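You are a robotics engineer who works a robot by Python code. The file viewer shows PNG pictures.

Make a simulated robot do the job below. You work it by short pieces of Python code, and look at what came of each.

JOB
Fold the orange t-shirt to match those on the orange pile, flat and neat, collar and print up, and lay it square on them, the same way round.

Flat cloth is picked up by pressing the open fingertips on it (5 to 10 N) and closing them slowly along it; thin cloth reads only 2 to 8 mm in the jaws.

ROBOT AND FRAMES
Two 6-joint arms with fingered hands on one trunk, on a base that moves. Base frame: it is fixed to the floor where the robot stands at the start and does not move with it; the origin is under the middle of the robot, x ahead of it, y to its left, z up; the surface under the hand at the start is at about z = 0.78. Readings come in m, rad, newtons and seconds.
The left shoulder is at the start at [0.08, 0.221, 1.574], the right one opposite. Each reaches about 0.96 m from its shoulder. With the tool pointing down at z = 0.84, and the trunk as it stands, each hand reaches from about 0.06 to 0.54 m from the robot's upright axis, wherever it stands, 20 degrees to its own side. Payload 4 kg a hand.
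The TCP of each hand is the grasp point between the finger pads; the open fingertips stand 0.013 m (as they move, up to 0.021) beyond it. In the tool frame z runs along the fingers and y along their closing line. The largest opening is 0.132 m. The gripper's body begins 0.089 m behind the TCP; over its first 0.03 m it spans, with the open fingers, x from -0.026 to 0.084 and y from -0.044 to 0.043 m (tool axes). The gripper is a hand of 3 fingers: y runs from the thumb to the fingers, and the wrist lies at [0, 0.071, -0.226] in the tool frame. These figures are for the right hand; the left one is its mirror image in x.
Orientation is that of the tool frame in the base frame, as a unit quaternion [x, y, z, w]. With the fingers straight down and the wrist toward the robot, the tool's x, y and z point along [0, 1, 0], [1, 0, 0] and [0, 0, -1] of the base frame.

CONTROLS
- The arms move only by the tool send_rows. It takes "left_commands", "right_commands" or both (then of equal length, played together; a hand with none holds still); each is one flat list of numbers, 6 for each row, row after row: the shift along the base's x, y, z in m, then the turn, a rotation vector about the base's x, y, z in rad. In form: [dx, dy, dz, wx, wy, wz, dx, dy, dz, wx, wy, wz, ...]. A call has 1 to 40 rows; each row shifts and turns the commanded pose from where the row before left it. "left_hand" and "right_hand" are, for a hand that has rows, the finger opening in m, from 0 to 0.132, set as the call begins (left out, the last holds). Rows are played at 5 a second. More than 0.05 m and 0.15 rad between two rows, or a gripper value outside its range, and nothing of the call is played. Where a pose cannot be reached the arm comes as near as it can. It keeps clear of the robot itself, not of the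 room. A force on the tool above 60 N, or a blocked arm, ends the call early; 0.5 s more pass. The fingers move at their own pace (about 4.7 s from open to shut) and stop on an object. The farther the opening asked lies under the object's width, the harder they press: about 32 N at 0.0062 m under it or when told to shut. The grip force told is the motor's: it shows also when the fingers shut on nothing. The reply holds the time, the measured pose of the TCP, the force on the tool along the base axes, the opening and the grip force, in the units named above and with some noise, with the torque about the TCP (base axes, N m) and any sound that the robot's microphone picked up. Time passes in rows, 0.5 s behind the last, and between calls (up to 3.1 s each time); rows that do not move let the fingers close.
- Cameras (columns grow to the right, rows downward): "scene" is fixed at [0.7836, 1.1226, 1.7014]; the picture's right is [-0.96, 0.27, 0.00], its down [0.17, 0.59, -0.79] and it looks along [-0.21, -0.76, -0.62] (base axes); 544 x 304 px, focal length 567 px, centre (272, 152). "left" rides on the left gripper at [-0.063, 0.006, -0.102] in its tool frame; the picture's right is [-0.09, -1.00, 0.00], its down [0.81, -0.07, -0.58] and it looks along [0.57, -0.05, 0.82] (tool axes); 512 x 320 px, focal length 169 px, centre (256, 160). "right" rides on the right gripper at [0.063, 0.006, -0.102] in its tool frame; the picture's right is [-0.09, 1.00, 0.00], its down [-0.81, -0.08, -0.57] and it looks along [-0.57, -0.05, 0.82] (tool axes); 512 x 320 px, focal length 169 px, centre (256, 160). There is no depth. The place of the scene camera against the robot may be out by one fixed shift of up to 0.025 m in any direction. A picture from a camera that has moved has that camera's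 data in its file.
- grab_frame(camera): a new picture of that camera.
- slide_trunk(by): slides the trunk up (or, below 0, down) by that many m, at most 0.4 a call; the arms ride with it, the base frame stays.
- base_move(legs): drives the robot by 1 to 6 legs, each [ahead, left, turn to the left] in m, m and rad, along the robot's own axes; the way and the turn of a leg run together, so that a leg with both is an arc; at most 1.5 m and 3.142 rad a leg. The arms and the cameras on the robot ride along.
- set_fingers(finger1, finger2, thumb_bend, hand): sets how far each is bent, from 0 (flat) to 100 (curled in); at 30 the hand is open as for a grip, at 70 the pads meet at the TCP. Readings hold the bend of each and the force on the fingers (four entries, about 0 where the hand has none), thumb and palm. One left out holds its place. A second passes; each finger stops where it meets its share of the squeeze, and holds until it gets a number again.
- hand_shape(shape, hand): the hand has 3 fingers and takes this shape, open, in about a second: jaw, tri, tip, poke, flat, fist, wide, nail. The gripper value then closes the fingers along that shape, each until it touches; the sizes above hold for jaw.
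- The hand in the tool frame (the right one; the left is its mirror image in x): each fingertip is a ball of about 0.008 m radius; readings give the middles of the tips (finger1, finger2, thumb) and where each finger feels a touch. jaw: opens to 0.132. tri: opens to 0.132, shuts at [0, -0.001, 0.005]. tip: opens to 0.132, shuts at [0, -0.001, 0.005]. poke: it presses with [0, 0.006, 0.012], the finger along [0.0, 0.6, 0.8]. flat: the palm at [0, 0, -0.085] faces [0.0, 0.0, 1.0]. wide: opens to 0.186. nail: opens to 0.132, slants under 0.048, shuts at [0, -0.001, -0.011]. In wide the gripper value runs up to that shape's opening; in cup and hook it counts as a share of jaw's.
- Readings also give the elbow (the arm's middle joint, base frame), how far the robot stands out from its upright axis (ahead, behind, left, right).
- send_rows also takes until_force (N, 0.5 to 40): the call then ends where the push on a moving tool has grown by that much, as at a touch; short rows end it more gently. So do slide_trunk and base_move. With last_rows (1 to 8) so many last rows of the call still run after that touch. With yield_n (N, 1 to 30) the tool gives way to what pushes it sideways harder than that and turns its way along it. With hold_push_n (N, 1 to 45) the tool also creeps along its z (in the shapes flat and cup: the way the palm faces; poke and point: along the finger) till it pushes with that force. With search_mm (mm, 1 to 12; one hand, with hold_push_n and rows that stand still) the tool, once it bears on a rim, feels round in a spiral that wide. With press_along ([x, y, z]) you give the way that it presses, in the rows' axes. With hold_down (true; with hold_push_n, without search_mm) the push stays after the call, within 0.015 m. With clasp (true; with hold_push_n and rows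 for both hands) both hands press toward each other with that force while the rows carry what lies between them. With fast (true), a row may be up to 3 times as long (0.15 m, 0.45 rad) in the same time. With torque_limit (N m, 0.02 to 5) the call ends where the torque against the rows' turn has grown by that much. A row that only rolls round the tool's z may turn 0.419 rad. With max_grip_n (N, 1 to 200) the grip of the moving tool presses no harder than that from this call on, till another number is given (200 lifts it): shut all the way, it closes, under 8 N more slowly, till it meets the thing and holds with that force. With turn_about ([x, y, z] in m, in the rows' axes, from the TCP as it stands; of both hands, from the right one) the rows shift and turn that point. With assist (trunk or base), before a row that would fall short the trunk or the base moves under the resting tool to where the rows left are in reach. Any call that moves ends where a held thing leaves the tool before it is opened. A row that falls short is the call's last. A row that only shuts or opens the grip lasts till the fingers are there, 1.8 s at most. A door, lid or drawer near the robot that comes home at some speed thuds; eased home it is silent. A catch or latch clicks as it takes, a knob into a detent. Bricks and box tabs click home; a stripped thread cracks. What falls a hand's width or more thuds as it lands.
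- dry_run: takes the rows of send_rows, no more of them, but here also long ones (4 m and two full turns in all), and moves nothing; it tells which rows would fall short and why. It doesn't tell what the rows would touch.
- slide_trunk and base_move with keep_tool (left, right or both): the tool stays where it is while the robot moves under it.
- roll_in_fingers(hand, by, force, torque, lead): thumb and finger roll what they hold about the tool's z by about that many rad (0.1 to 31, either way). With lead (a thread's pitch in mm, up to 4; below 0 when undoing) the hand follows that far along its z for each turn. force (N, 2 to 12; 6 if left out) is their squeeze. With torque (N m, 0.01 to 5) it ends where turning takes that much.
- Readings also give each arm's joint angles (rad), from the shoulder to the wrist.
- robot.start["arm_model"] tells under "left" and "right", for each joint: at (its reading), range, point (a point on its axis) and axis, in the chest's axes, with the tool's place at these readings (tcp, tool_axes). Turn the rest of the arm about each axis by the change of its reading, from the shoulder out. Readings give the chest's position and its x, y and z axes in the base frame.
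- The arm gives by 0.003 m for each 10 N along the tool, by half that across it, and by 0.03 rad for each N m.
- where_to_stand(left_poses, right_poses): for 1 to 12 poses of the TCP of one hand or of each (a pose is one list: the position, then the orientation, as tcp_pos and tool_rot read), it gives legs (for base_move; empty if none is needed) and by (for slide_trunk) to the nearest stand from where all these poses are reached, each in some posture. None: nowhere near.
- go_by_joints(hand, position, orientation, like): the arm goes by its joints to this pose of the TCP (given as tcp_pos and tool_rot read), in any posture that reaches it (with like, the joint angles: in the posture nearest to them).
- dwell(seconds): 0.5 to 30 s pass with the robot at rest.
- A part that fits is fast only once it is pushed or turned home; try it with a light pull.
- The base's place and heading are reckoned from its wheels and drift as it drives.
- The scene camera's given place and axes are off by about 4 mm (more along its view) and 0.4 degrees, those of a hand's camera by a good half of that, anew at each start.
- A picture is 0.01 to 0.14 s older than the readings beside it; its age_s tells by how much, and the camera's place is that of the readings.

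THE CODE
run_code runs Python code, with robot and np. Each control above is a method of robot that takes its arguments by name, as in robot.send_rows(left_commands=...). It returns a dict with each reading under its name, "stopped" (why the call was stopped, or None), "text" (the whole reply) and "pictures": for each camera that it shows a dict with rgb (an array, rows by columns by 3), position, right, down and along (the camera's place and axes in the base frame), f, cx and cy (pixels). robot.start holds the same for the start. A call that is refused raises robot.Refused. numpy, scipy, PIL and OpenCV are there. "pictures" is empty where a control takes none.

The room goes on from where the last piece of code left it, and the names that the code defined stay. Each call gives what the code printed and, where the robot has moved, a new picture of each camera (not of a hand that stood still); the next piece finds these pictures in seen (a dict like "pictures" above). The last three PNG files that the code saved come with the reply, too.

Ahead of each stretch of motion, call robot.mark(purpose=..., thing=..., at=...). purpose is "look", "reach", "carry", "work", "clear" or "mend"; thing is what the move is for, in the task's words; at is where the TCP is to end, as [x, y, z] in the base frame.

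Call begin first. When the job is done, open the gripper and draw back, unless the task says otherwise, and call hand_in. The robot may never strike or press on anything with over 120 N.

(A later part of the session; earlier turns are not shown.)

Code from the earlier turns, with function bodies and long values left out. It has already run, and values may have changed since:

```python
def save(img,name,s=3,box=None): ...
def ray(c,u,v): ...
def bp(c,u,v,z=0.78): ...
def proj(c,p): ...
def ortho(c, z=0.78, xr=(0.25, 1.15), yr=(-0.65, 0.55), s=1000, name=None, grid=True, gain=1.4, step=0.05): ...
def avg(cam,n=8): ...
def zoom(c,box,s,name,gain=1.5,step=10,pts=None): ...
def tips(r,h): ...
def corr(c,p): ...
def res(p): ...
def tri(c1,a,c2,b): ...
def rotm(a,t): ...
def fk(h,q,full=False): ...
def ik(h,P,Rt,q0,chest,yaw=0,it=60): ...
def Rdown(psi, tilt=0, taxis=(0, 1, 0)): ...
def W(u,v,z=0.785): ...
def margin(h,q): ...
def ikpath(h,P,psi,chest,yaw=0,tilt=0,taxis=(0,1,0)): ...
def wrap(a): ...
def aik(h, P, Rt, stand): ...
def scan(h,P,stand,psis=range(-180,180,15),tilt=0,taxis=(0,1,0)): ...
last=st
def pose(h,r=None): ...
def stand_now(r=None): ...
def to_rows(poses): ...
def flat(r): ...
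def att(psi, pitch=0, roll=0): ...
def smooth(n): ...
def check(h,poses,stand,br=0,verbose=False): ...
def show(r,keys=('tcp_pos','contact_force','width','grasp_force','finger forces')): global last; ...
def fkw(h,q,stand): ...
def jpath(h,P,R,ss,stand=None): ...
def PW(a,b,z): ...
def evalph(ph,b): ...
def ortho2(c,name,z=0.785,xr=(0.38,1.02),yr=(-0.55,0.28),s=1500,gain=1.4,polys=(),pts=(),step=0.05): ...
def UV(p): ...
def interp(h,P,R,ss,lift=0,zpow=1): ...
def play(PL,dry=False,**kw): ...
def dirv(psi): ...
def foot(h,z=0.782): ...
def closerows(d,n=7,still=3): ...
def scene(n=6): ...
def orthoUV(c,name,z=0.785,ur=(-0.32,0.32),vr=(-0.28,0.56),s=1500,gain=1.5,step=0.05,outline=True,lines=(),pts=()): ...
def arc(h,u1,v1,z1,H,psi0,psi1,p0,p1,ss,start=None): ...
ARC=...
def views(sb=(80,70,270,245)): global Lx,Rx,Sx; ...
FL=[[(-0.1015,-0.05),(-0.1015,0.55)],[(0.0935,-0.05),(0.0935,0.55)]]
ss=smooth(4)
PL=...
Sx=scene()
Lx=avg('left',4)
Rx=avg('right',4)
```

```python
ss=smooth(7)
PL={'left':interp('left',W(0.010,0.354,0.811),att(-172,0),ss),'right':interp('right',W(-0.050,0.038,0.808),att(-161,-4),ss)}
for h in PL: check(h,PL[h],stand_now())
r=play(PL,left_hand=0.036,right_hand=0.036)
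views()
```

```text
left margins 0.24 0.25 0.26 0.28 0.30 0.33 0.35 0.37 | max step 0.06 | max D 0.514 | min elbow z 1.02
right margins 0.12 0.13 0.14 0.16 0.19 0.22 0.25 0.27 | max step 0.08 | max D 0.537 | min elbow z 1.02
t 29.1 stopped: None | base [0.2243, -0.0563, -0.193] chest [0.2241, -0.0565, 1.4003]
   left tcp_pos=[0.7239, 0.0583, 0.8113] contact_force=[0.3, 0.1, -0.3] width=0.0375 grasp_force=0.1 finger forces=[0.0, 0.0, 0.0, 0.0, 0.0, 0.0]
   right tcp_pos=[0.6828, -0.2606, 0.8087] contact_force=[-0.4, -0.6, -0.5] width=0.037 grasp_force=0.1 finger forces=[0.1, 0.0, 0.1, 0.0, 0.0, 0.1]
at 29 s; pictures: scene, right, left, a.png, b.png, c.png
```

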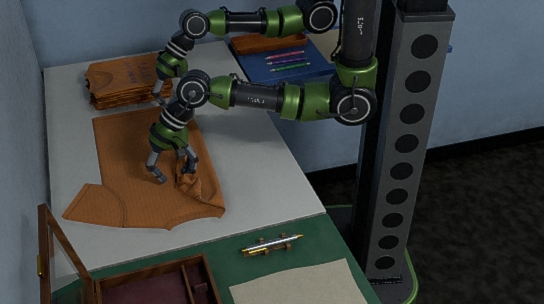

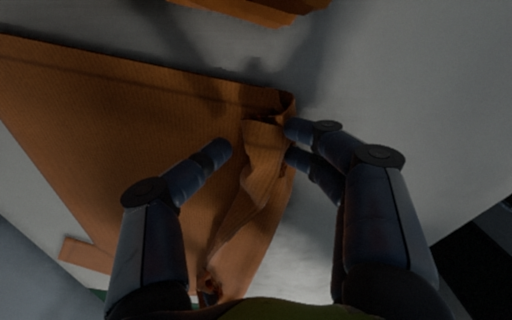

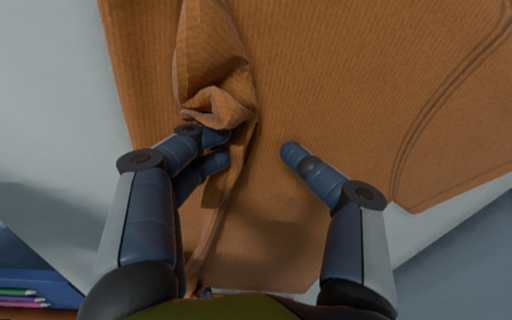

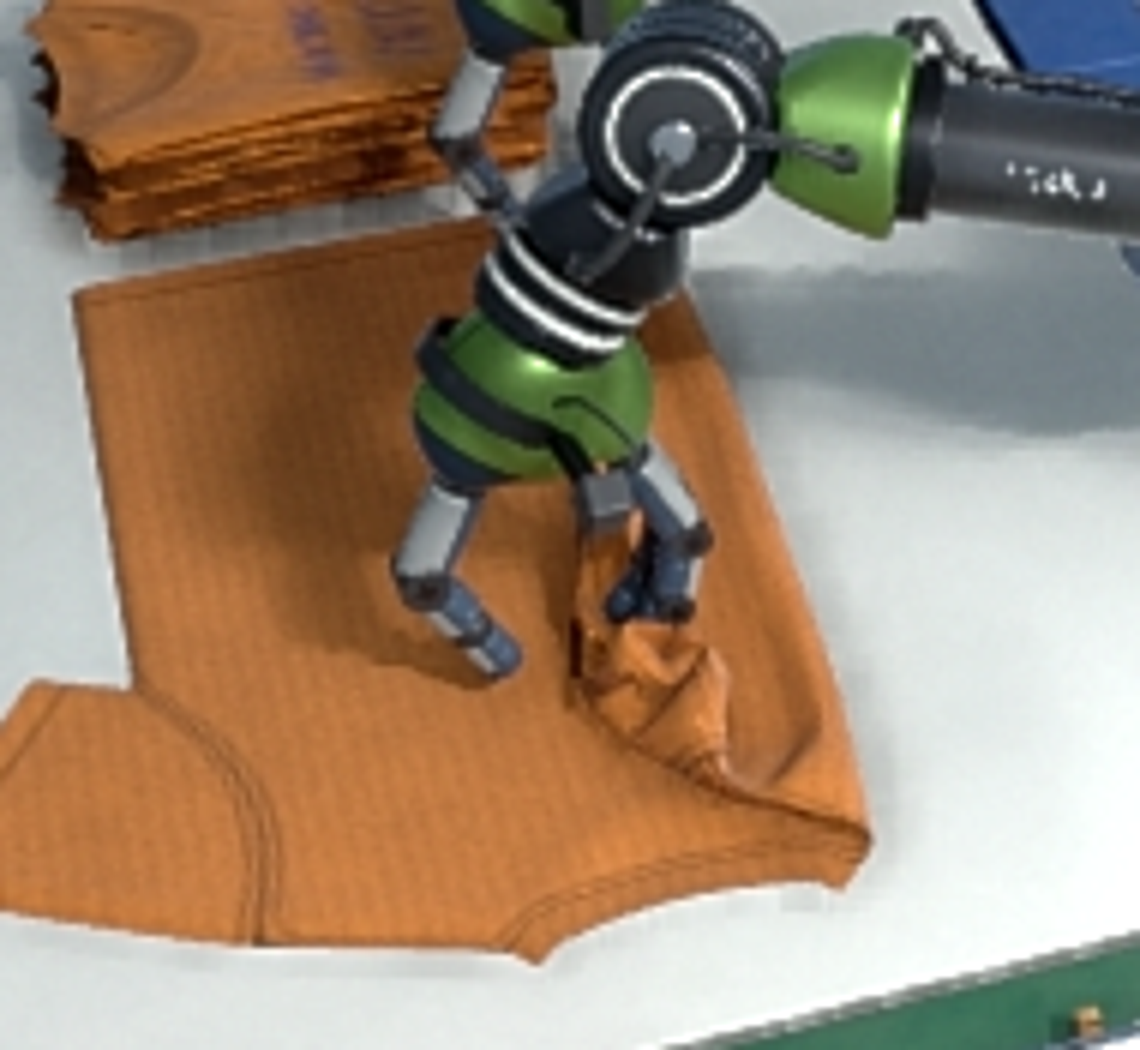

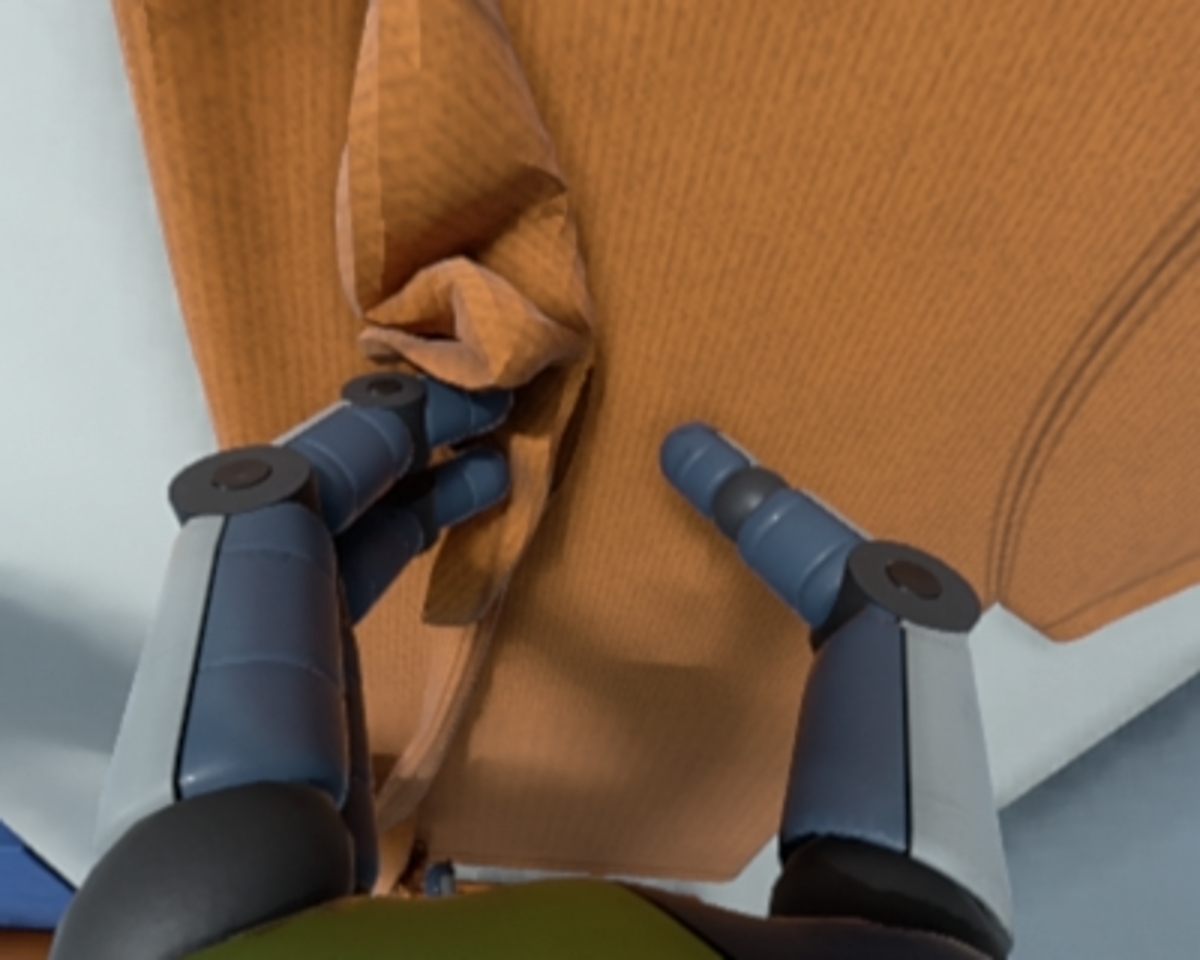

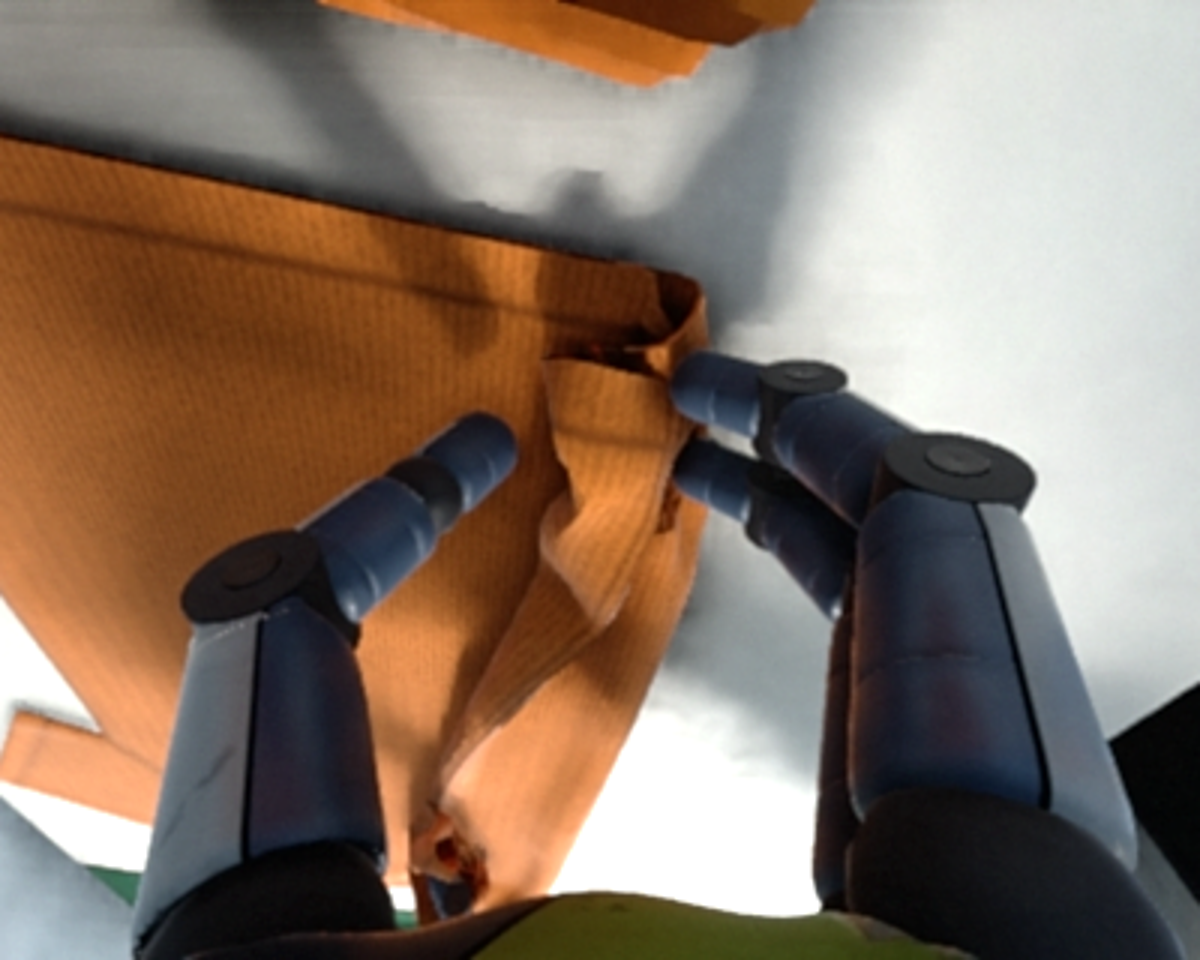

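```python
robot.mark(purpose='mend',thing='orange t-shirt, turned-back cuff and hem corner',at=[float(x) for x in W(-0.035,0.37,0.845)])
ss=smooth(6)
PL={'left':interp('left',W(-0.035,0.368,0.848),att(-172,0),ss,zpow=0.5),'right':interp('right',W(-0.083,0.025,0.838),att(-161,0),ss,zpow=0.5)}
r=play(PL)
Sx=scene();La=Lx;Ra=Rx;Lx=avg('left',4);Rx=avg('right',4)
zoom(Lx,(170,40,350,220),6,'a.png',gain=1.3)
zoom(Rx,(170,60,350,220),6,'b.png',gain=2.4)
zoom(Sx,(140,80,250,230),7,'c.png',gain=1.8)
```

```text
t 30.8 stopped: None | base [0.2243, -0.0563, -0.193] chest [0.2237, -0.0565, 1.4003]
   left tcp_pos=[0.6793, 0.0703, 0.8477] contact_force=[-0.7, 0.7, -0.3] width=0.0375 grasp_force=0.1 finger forces=[0.0, 0.1, 0.0, 0.1, 0.1, 0.0]
   right tcp_pos=[0.6522, -0.2751, 0.8376] contact_force=[-0.3, 0.2, 0.1] width=0.037 grasp_force=0.0 finger forces=[0.0, 0.0, 0.0, 0.0, 0.1, 0.1]
at 31 s; pictures: scene, right, left, a.png, b.png, c.png
```

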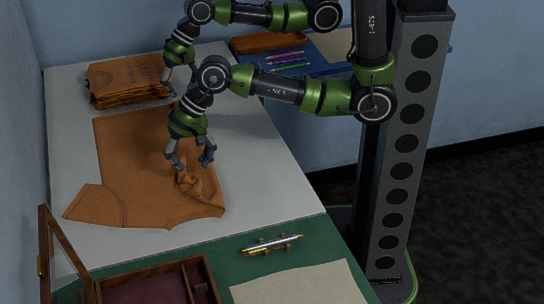

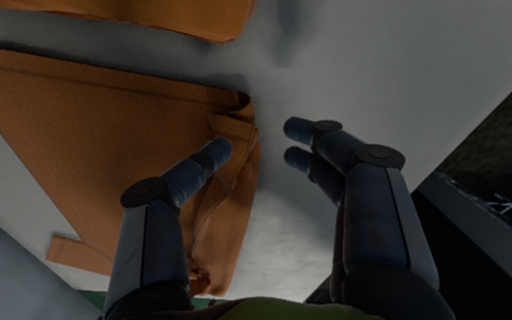

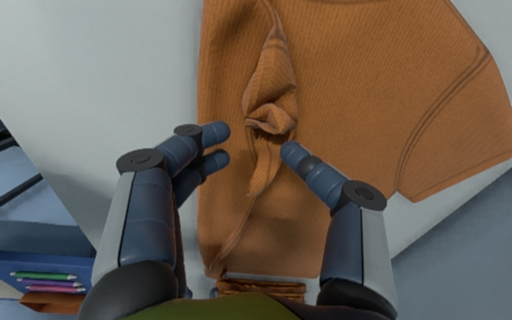

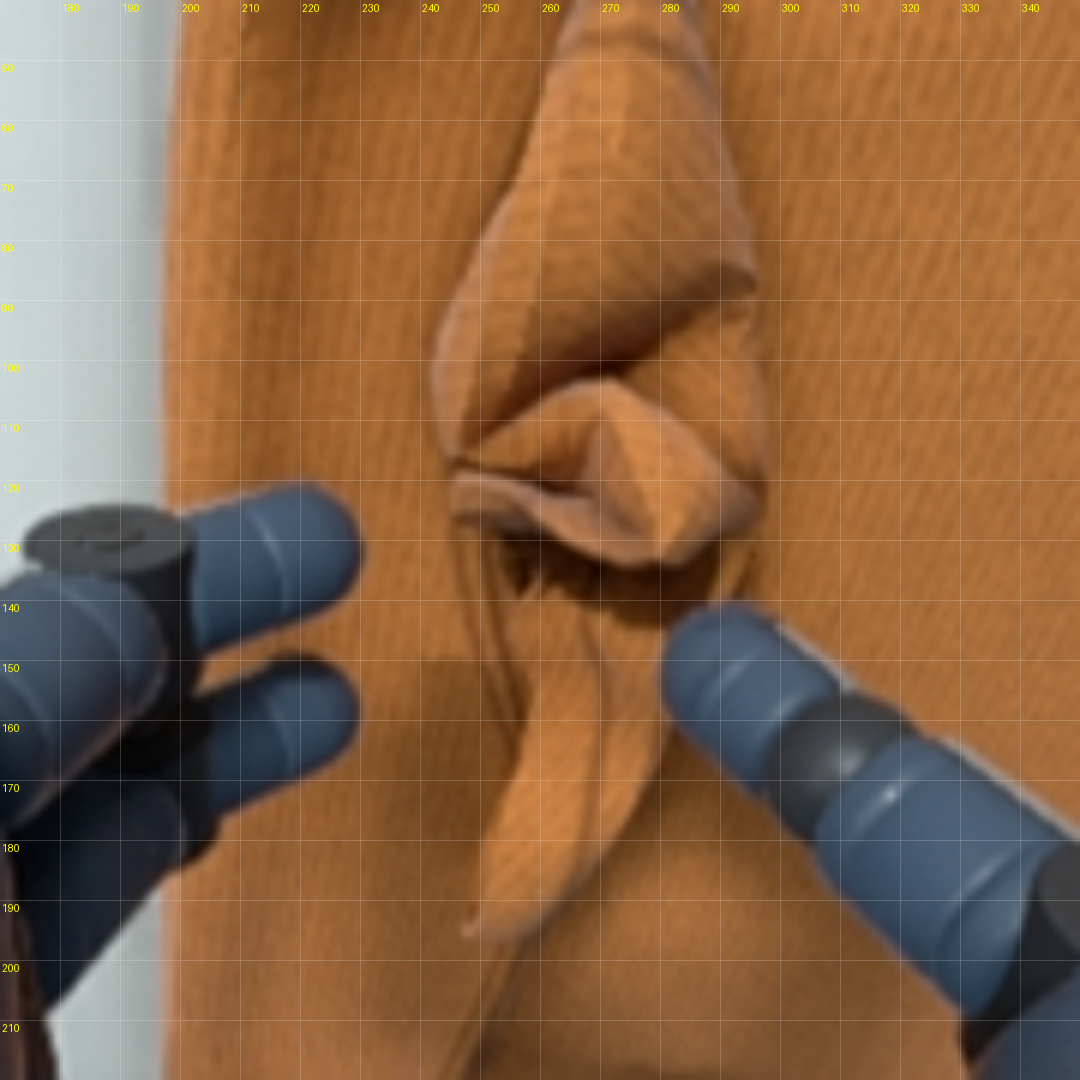

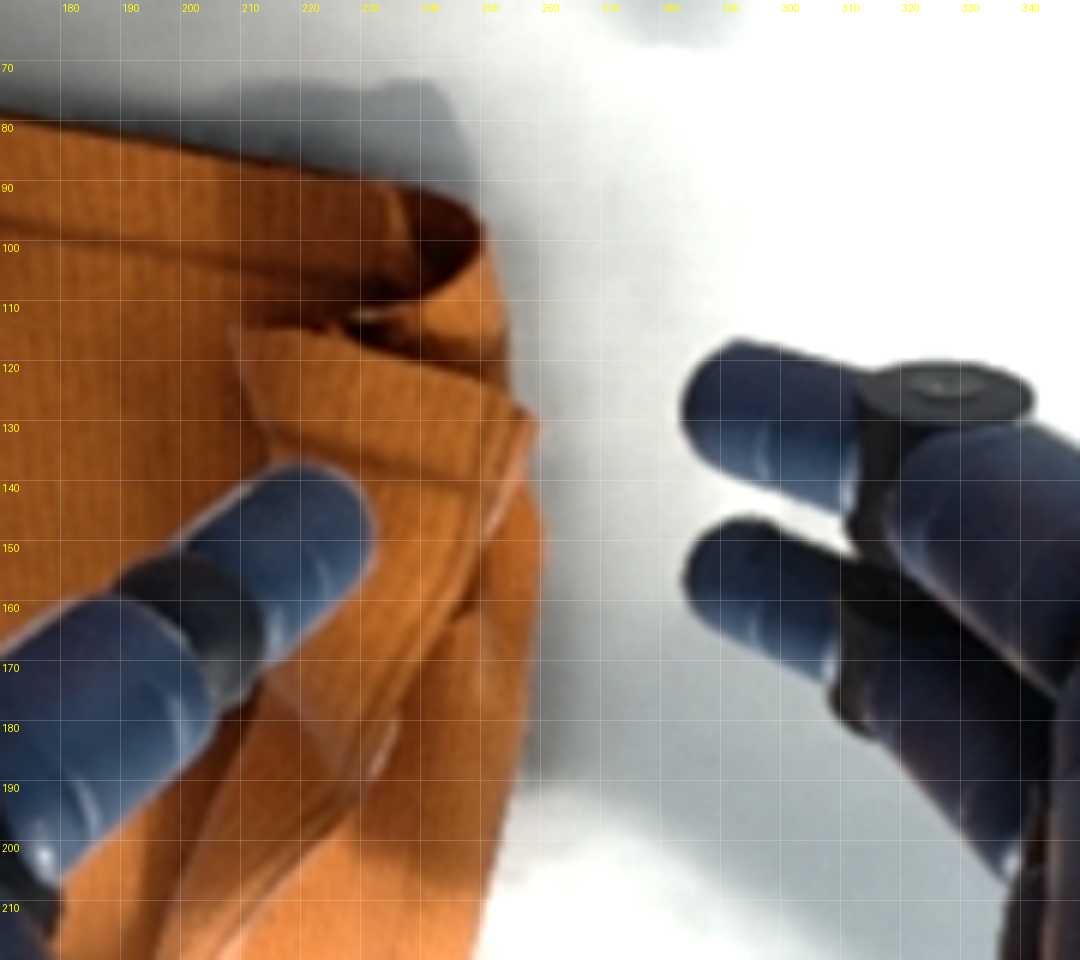

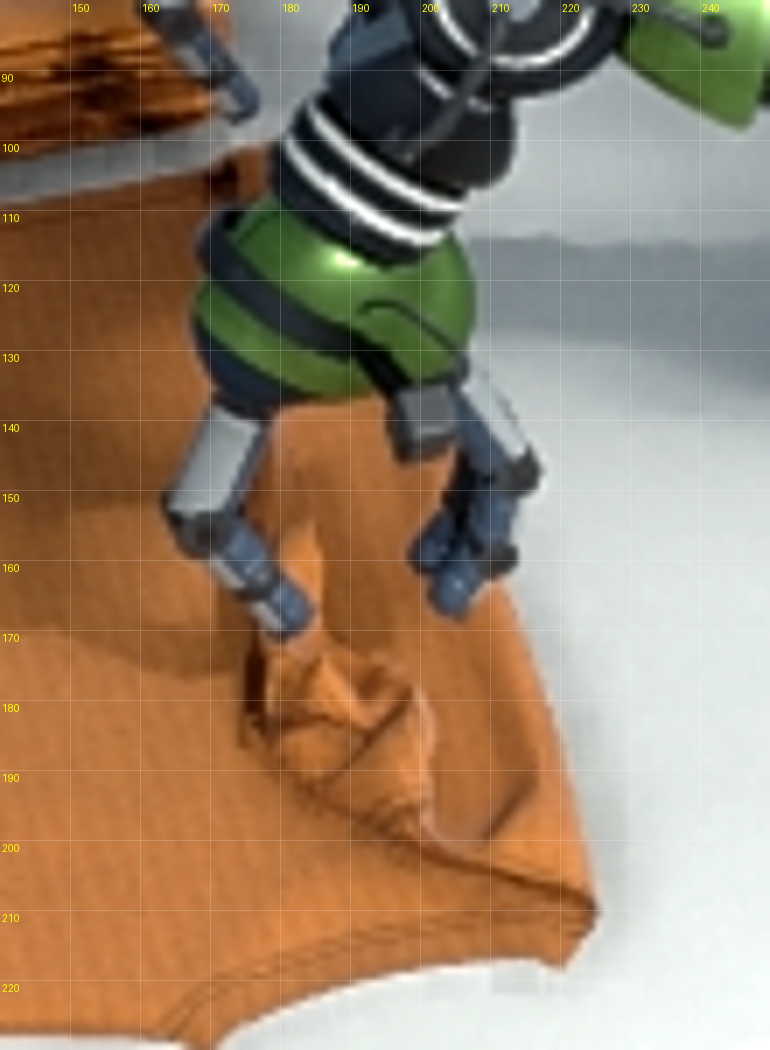

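```python
def T(c1,a,c2,b,n=''):
    p,e=tri(c1,a,c2,b);print(n,'uv',UV(p),'z %.4f err %.4f'%(p[2],e));return p
for n,a,b in [('tip',(180.7,112),(245,121)),('coneTop',(214,86),(270.5,103)),('coneLow',(228.3,129),(281,134)),('right',(256.7,115),(297,122)),('cuffLo',(200.7,207.3),(247,196)),('crease',(248,62),(296,87))]: T(La,a,Lx,b,n)
for n,a,b in [('apex',(241.7,120),(208.5,114)),('loop',(294,97),(250.5,98)),('bump',(262,207),(233,190)),('flap',(272,116.5),(227,113))]: T(Ra,a,Rx,b,n)
for z in (0.79,0.795,0.8,0.805): print(z,UV(bp(Rx,259.5,130,z)),UV(bp(Rx,260.5,150,z)))
zoom(Ra,(200,60,340,220),7,'a.png',gain=2.6)
zoom(La,(160,40,300,220),6,'b.png',gain=1.4)
zoom(Lx,(190,230,330,310),8,'c.png',gain=1.6)
```

```text
tip uv [-0.0445  0.3699] z 0.8008 err 0.0006
coneTop uv [-0.0241  0.3885] z 0.7945 err 0.0000
coneLow uv [-0.0109  0.3677] z 0.8112 err 0.0002
right uv [0.0073 0.3722] z 0.7882 err 0.0011
cuffLo uv [-0.03    0.2825] z 0.8101 err 0.0016
crease uv [-0.0043  0.4051] z 0.7901 err 0.0006
apex uv [-0.0359  0.0261] z 0.7845 err 0.0020
loop uv [-0.0733  0.0062] z 0.7714 err 0.0019
bump uv [-0.0684  0.1033] z 0.8030 err 0.0010
flap uv [-0.0562  0.0114] z 0.8081 err 0.0013
0.79 [-0.0863  0.0305] [-0.0914  0.0527]
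0.795 [-0.0858  0.0282] [-0.0908  0.0497]
0.8 [-0.0854  0.0259] [-0.0901  0.0467]
0.805 [-0.0849  0.0237] [-0.0895  0.0436]
at 31 s; pictures: a.png, b.png, c.png
```

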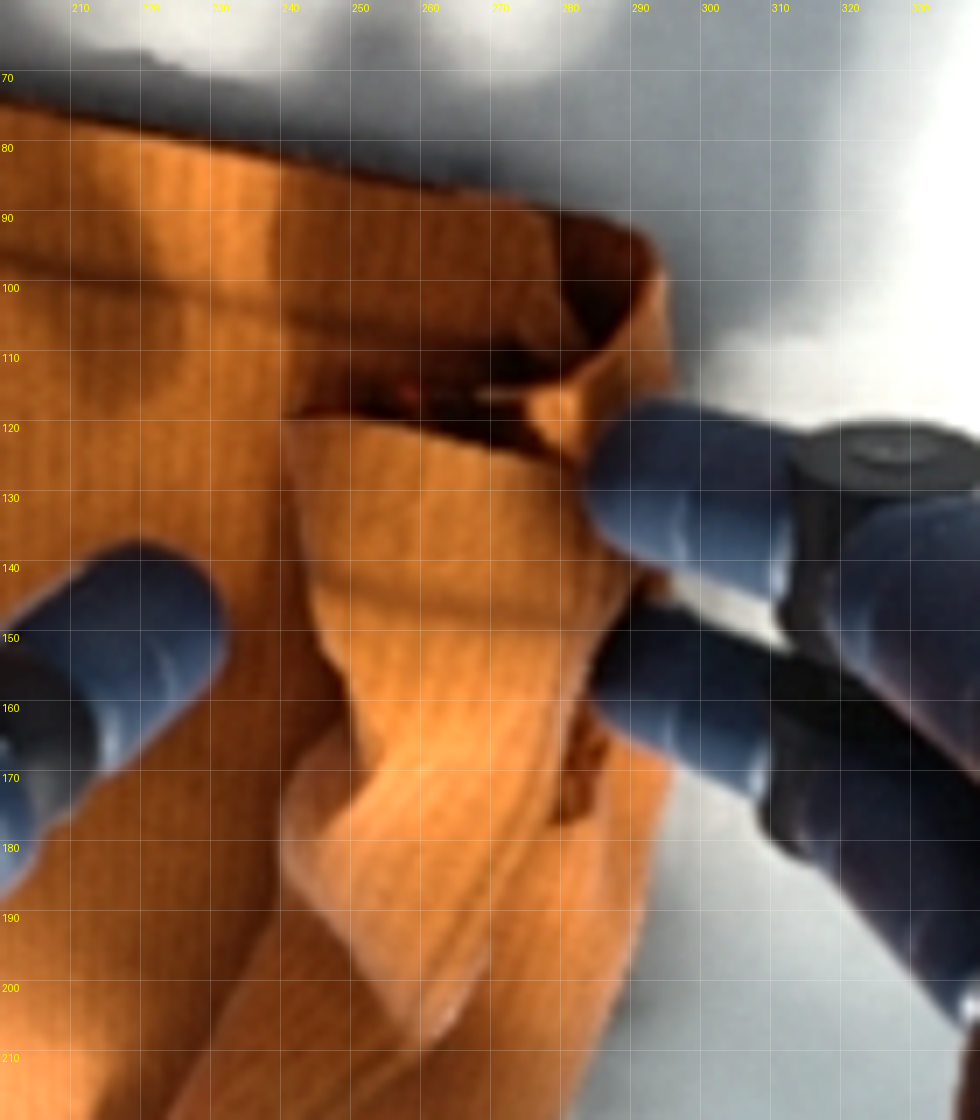

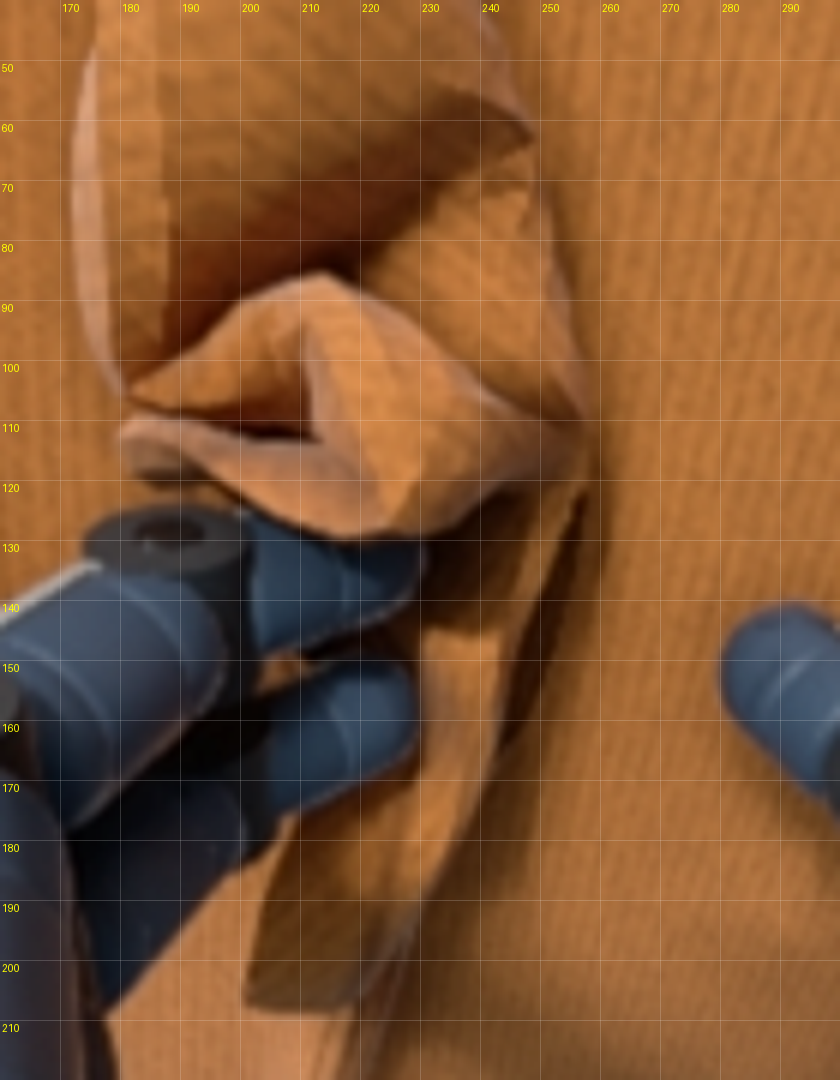

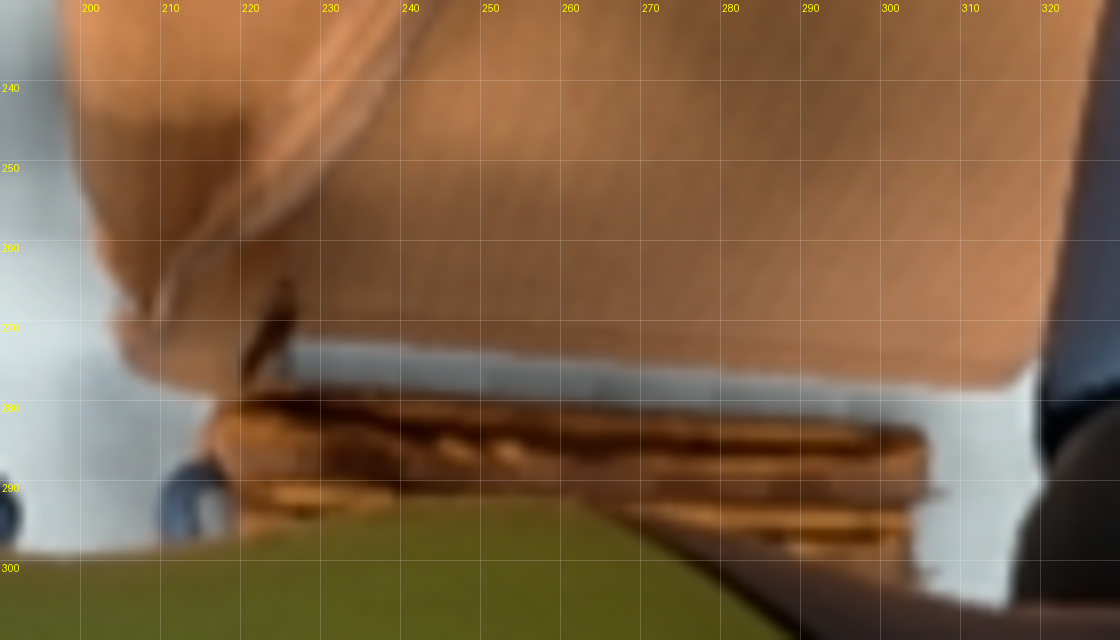

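```python
T(Lx,(220.5,278),Rx,(208.5,114),'apex');T(Lx,(203,270),Rx,(259.5,130),'corner');T(Lx,(209,268),Rx,(233,190),'bump')
pts=[bp(Rx,259.5,130,z) for z in (0.785,0.795,0.805,0.815)]+[bp(Rx,208.5,114,z) for z in (0.785,0.795,0.805,0.815)]
Lx=avg('left',12)
zoom(Lx,(190,245,250,300),16,'a.png',gain=1.6,pts=pts)
pts=[bp(Lx,244.5,121,z) for z in (0.785,0.795,0.805,0.815)]+[bp(Lx,281,134,z) for z in (0.785,0.795,0.805,0.815)]
Sx=scene(12)
zoom(Sx,(165,150,230,225),14,'b.png',gain=1.8,pts=pts)
zoom(avg('right',12),(170,250,260,310),12,'c.png',gain=2,pts=pts)
```

```text
apex uv [-0.0447  0.0173] z 0.8034 err 0.0083
corner uv [-0.0864  0.0286] z 0.7943 err 0.0011
bump uv [-0.0699  0.091 ] z 0.8145 err 0.0020
at 31 s; pictures: a.png, b.png, c.png
```

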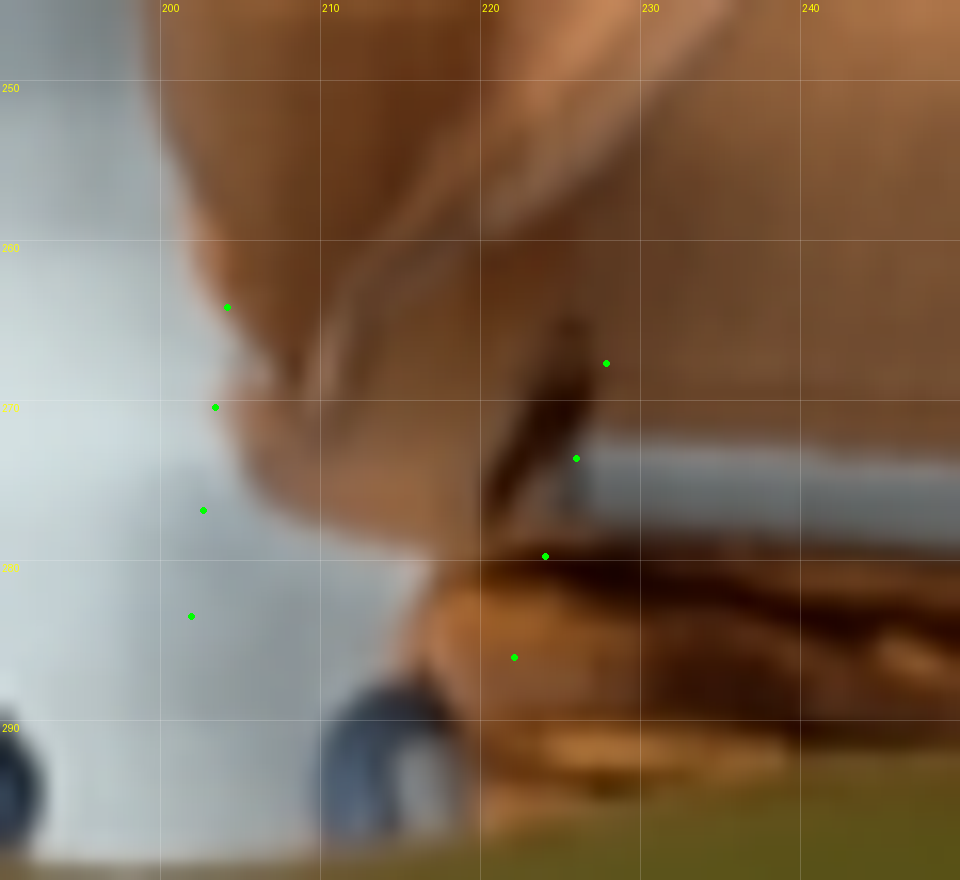

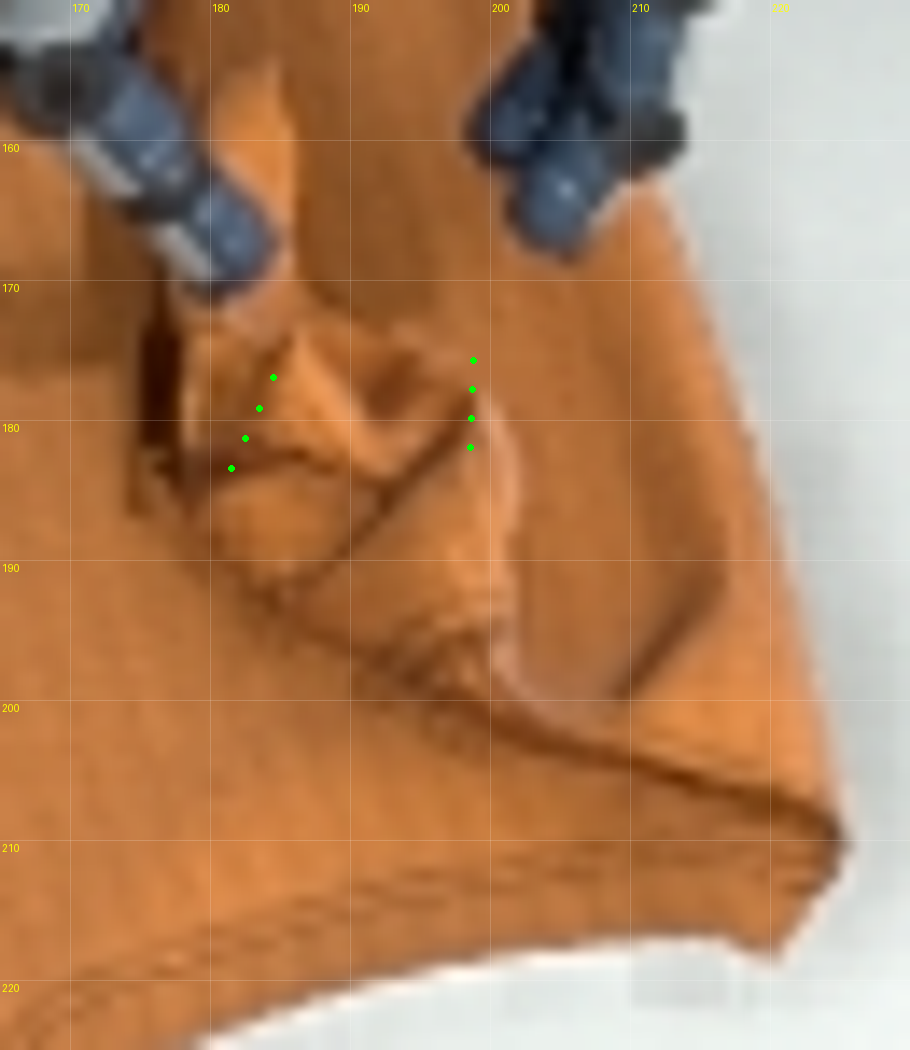

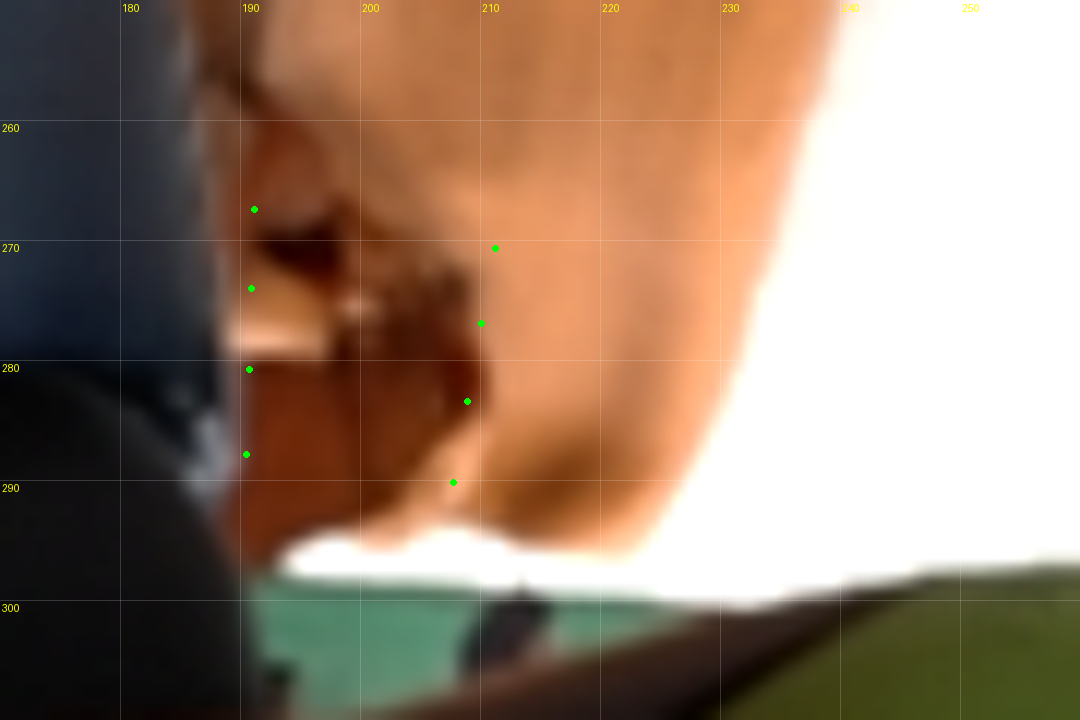

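```python
sn=stand_now()
for psi in (-87,-100,-110,-120,-135):
    print(psi,[round(aik('left',W(-0.03,0.367,0.808),att(psi,p),sn)[0][1],2) for p in (0,10,20)])
for psi in (-161,-165,-168,-171):
    print('R',psi,[round(aik('right',W(-0.068,0.045,0.806),att(psi,p),sn)[0][1],2) for p in (-5,0,10)])
for n,uv,z in [('seam',(263,46),0.795),('edgeEnd',(245,116),0.80),('dimple',(266,118),0.797),('cuffA',(256,141),0.79),('cuffB',(257,162),0.795)]: print(n,UV(bp(Lx,*uv,z)))
zoom(Lx,(230,85,310,175),12,'a.png',gain=1.4,step=0)
```

```text
-87 [np.float64(0.03), np.float64(0.11), np.float64(0.19)]
-100 [np.float64(0.16), np.float64(0.22), np.float64(0.27)]
-110 [np.float64(0.27), np.float64(0.31), np.float64(0.33)]
-120 [np.float64(0.38), np.float64(0.39), np.float64(0.38)]
-135 [np.float64(0.56), np.float64(0.52), np.float64(0.46)]
R -161 [np.float64(0.27), np.float64(0.22), np.float64(0.15)]
R -165 [np.float64(0.16), np.float64(0.12), np.float64(0.07)]
R -168 [np.float64(0.08), np.float64(0.05), np.float64(0.01)]
R -171 [np.float64(-0.01), np.float64(-0.02), np.float64(-0.05)]
seam [-0.0391  0.4294]
edgeEnd [-0.0452  0.3746]
dimple [-0.0255  0.3749]
cuffA [-0.0299  0.3453]
cuffB [-0.0247  0.3218]
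at 31 s; pictures: a.png
```

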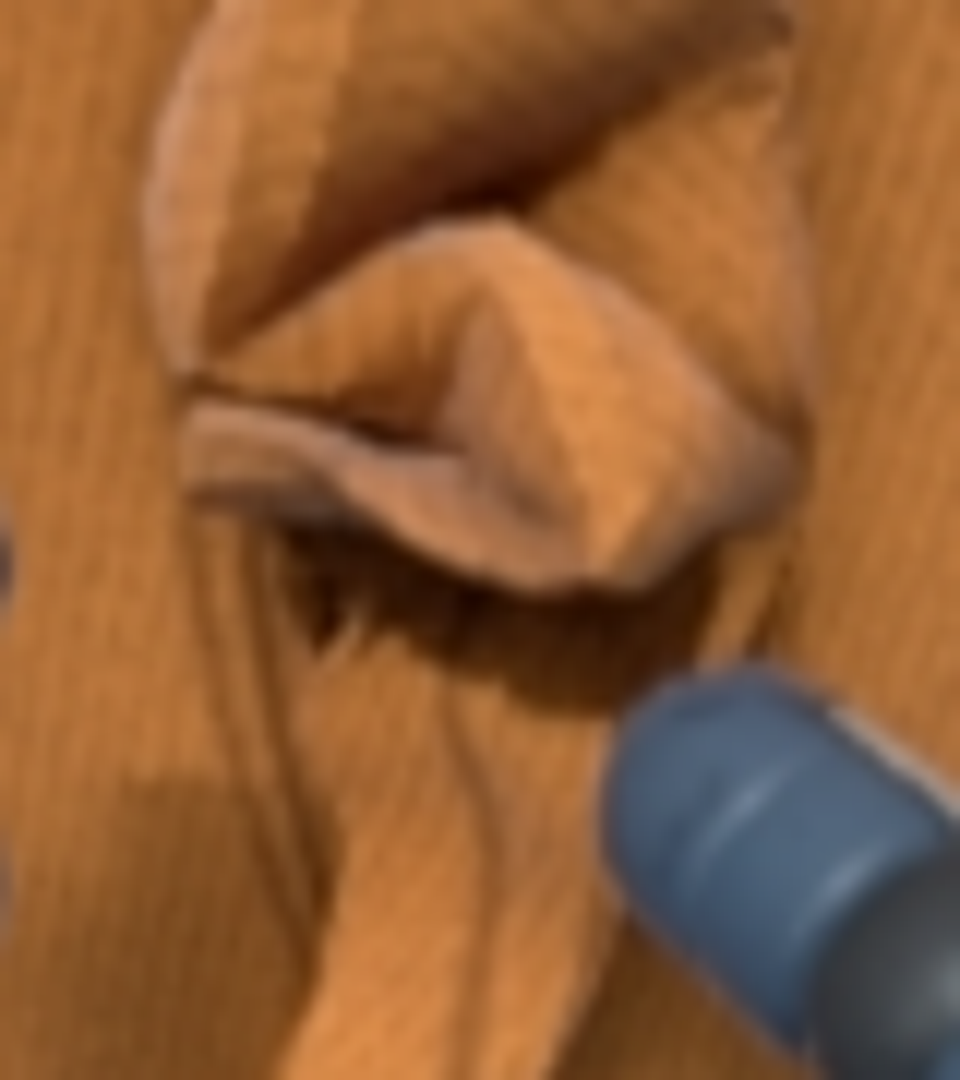

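```python
ss=smooth(11)
PL={'left':interp('left',W(-0.032,0.365,0.833),att(-103,1.5),ss,zpow=2),'right':interp('right',W(-0.068,0.044,0.824),att(-164,0),ss,zpow=2)}
for h in PL: check(h,PL[h],stand_now())
r=play(PL,left_hand=0.018,right_hand=0.021)
Lb=Lx;Rb=Rx;Lx=avg('left',4);Rx=avg('right',4)
zoom(Lx,(170,40,350,220),6,'a.png',gain=1.4,pts=np.r_[foot('left',0.80)])
zoom(Rx,(170,60,350,220),6,'b.png',gain=2.4,pts=foot('right',0.80))
```

```text
left margins 0.35 0.43 0.49 0.51 0.53 0.54 0.46 0.38 0.30 0.23 0.18 0.14 | max step 0.12 | max D 0.488 | min elbow z 1.02
right margins 0.25 0.25 0.24 0.22 0.21 0.20 0.19 0.17 0.16 0.15 0.14 0.14 | max step 0.01 | max D 0.484 | min elbow z 1.02
t 33.5 stopped: None | base [0.2243, -0.0563, -0.193] chest [0.2245, -0.0567, 1.4003]
   left tcp_pos=[0.682, 0.0672, 0.8328] contact_force=[-0.1, 0.3, -0.3] width=0.0168 grasp_force=0.1 finger forces=[0.0, 0.0, 0.1, 0.0, 0.1, 0.1]
   right tcp_pos=[0.6652, -0.2561, 0.8241] contact_force=[0.2, -0.7, 0.2] width=0.0202 grasp_force=0.1 finger forces=[0.0, 0.1, 0.0, 0.0, 0.1, 0.0]
at 33 s; pictures: scene, right, left, a.png, b.png
```

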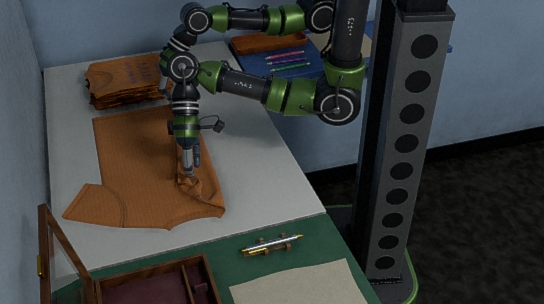

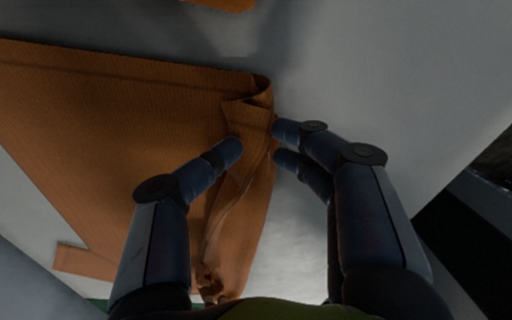

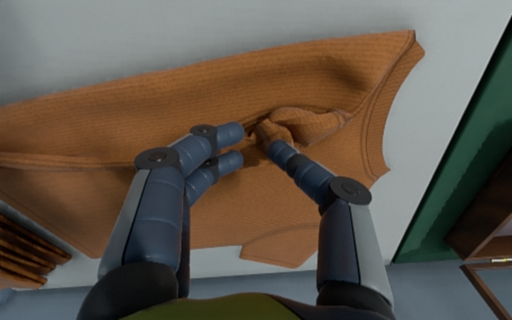

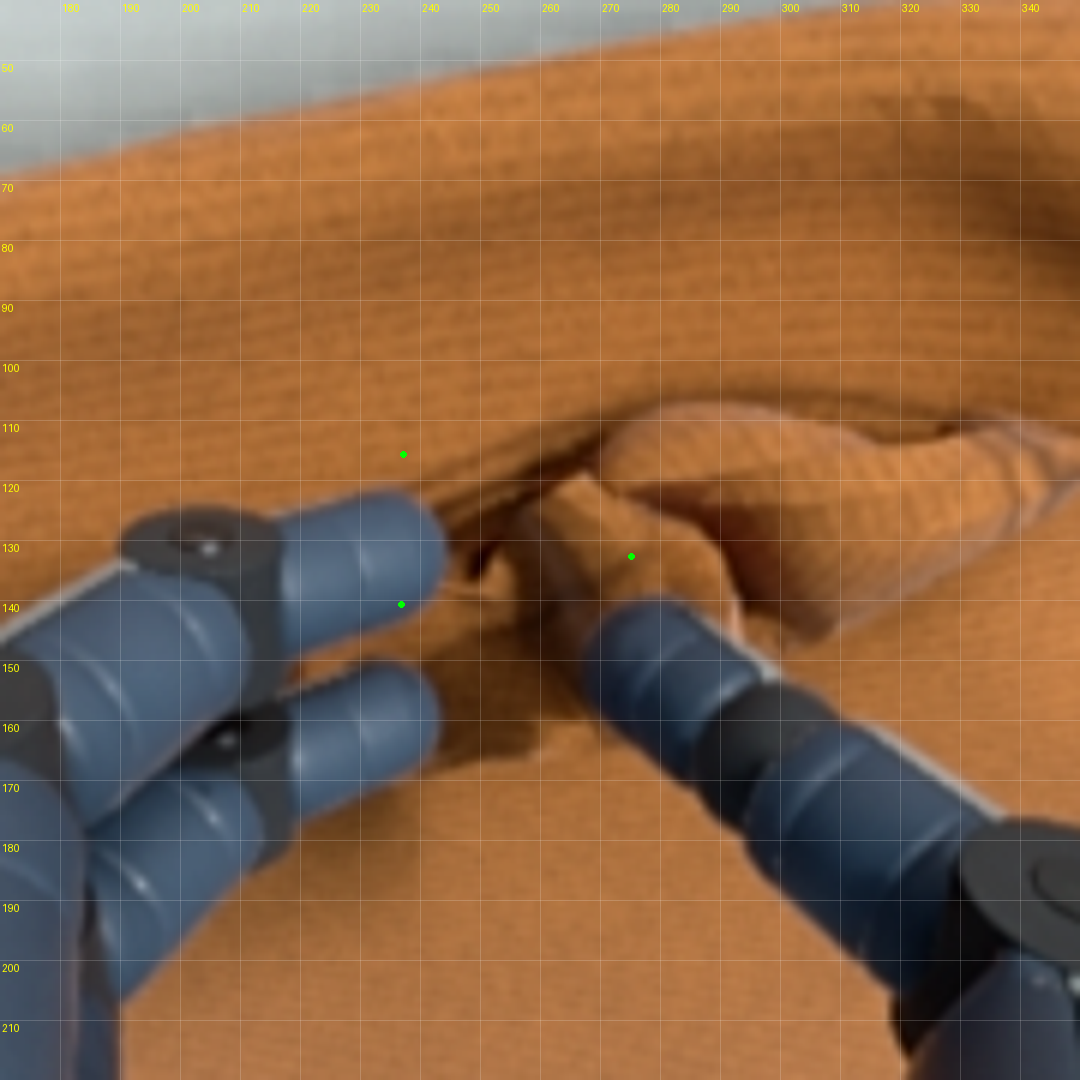

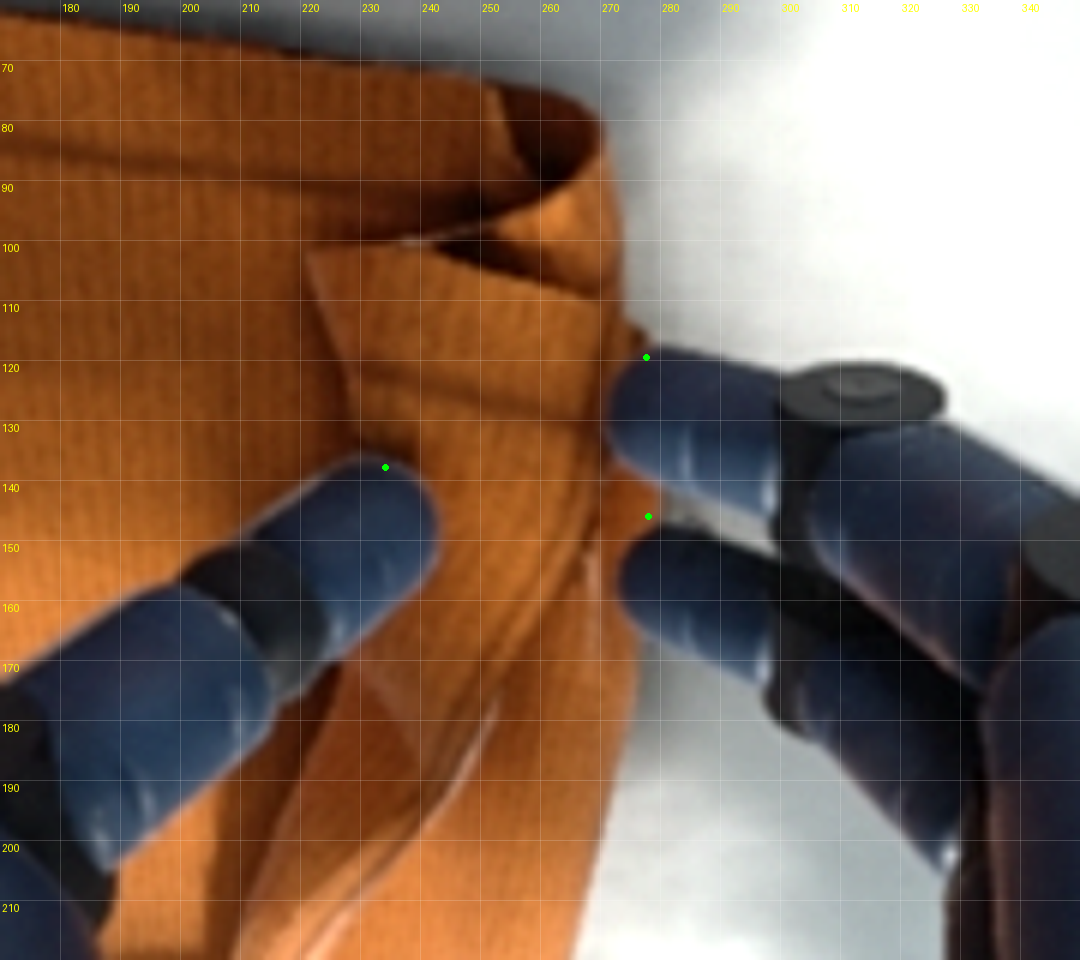

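```python
T(Lb,(244.5,119),Lx,(267,118.5),'tipA');T(Lb,(245,126),Lx,(257,124),'tipB');T(Lb,(270.5,103),Lx,(292,137),'cone');T(Lb,(296,87),Lx,(308,147),'crease');T(Lb,(257,140),Lx,(249,137),'cuff')
T(Rb,(208.5,114),Rx,(221,102),'apex');T(Rb,(259.5,130),Rx,(279,116),'corner');T(Rb,(227,113),Rx,(241,101),'flap');T(Rb,(236,179),Rx,(253,177),'bump');T(Rb,(250,142),Rx,(268,131),'stitch');T(Rb,(216,135),Rx,(228,122),'stitchL')
print(UV(tips(last,'left')),UV(tips(last,'right')))
zoom(avg('left',10),(225,95,315,175),12,'a.png',gain=1.5,step=0)
```

```text
tipA uv [-0.0453  0.3765] z 0.8116 err 0.0003
tipB uv [-0.0433  0.3691] z 0.8114 err 0.0021
cone uv [-0.0266  0.3937] z 0.8125 err 0.0003
crease uv [-0.0082  0.4076] z 0.8030 err 0.0015
cuff uv [-0.0318  0.359 ] z 0.8113 err 0.0020
apex uv [-0.0377  0.022 ] z 0.7918 err 0.0003
corner uv [-0.0846  0.0254] z 0.7994 err 0.0021
flap uv [-0.0527  0.0228] z 0.7796 err 0.0004
bump uv [-0.0705  0.0846] z 0.8045 err 0.0006
stitch uv [-0.078   0.0388] z 0.8000 err 0.0019
stitchL uv [-0.0477  0.0291] z 0.8141 err 0.0035
[[-0.048   0.3526]
 [-0.0255  0.3463]
 [-0.0269  0.3813]] [[-0.0833  0.0274]
 [-0.0885  0.051 ]
 [-0.0502  0.0479]]
at 33 s; pictures: a.png
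```

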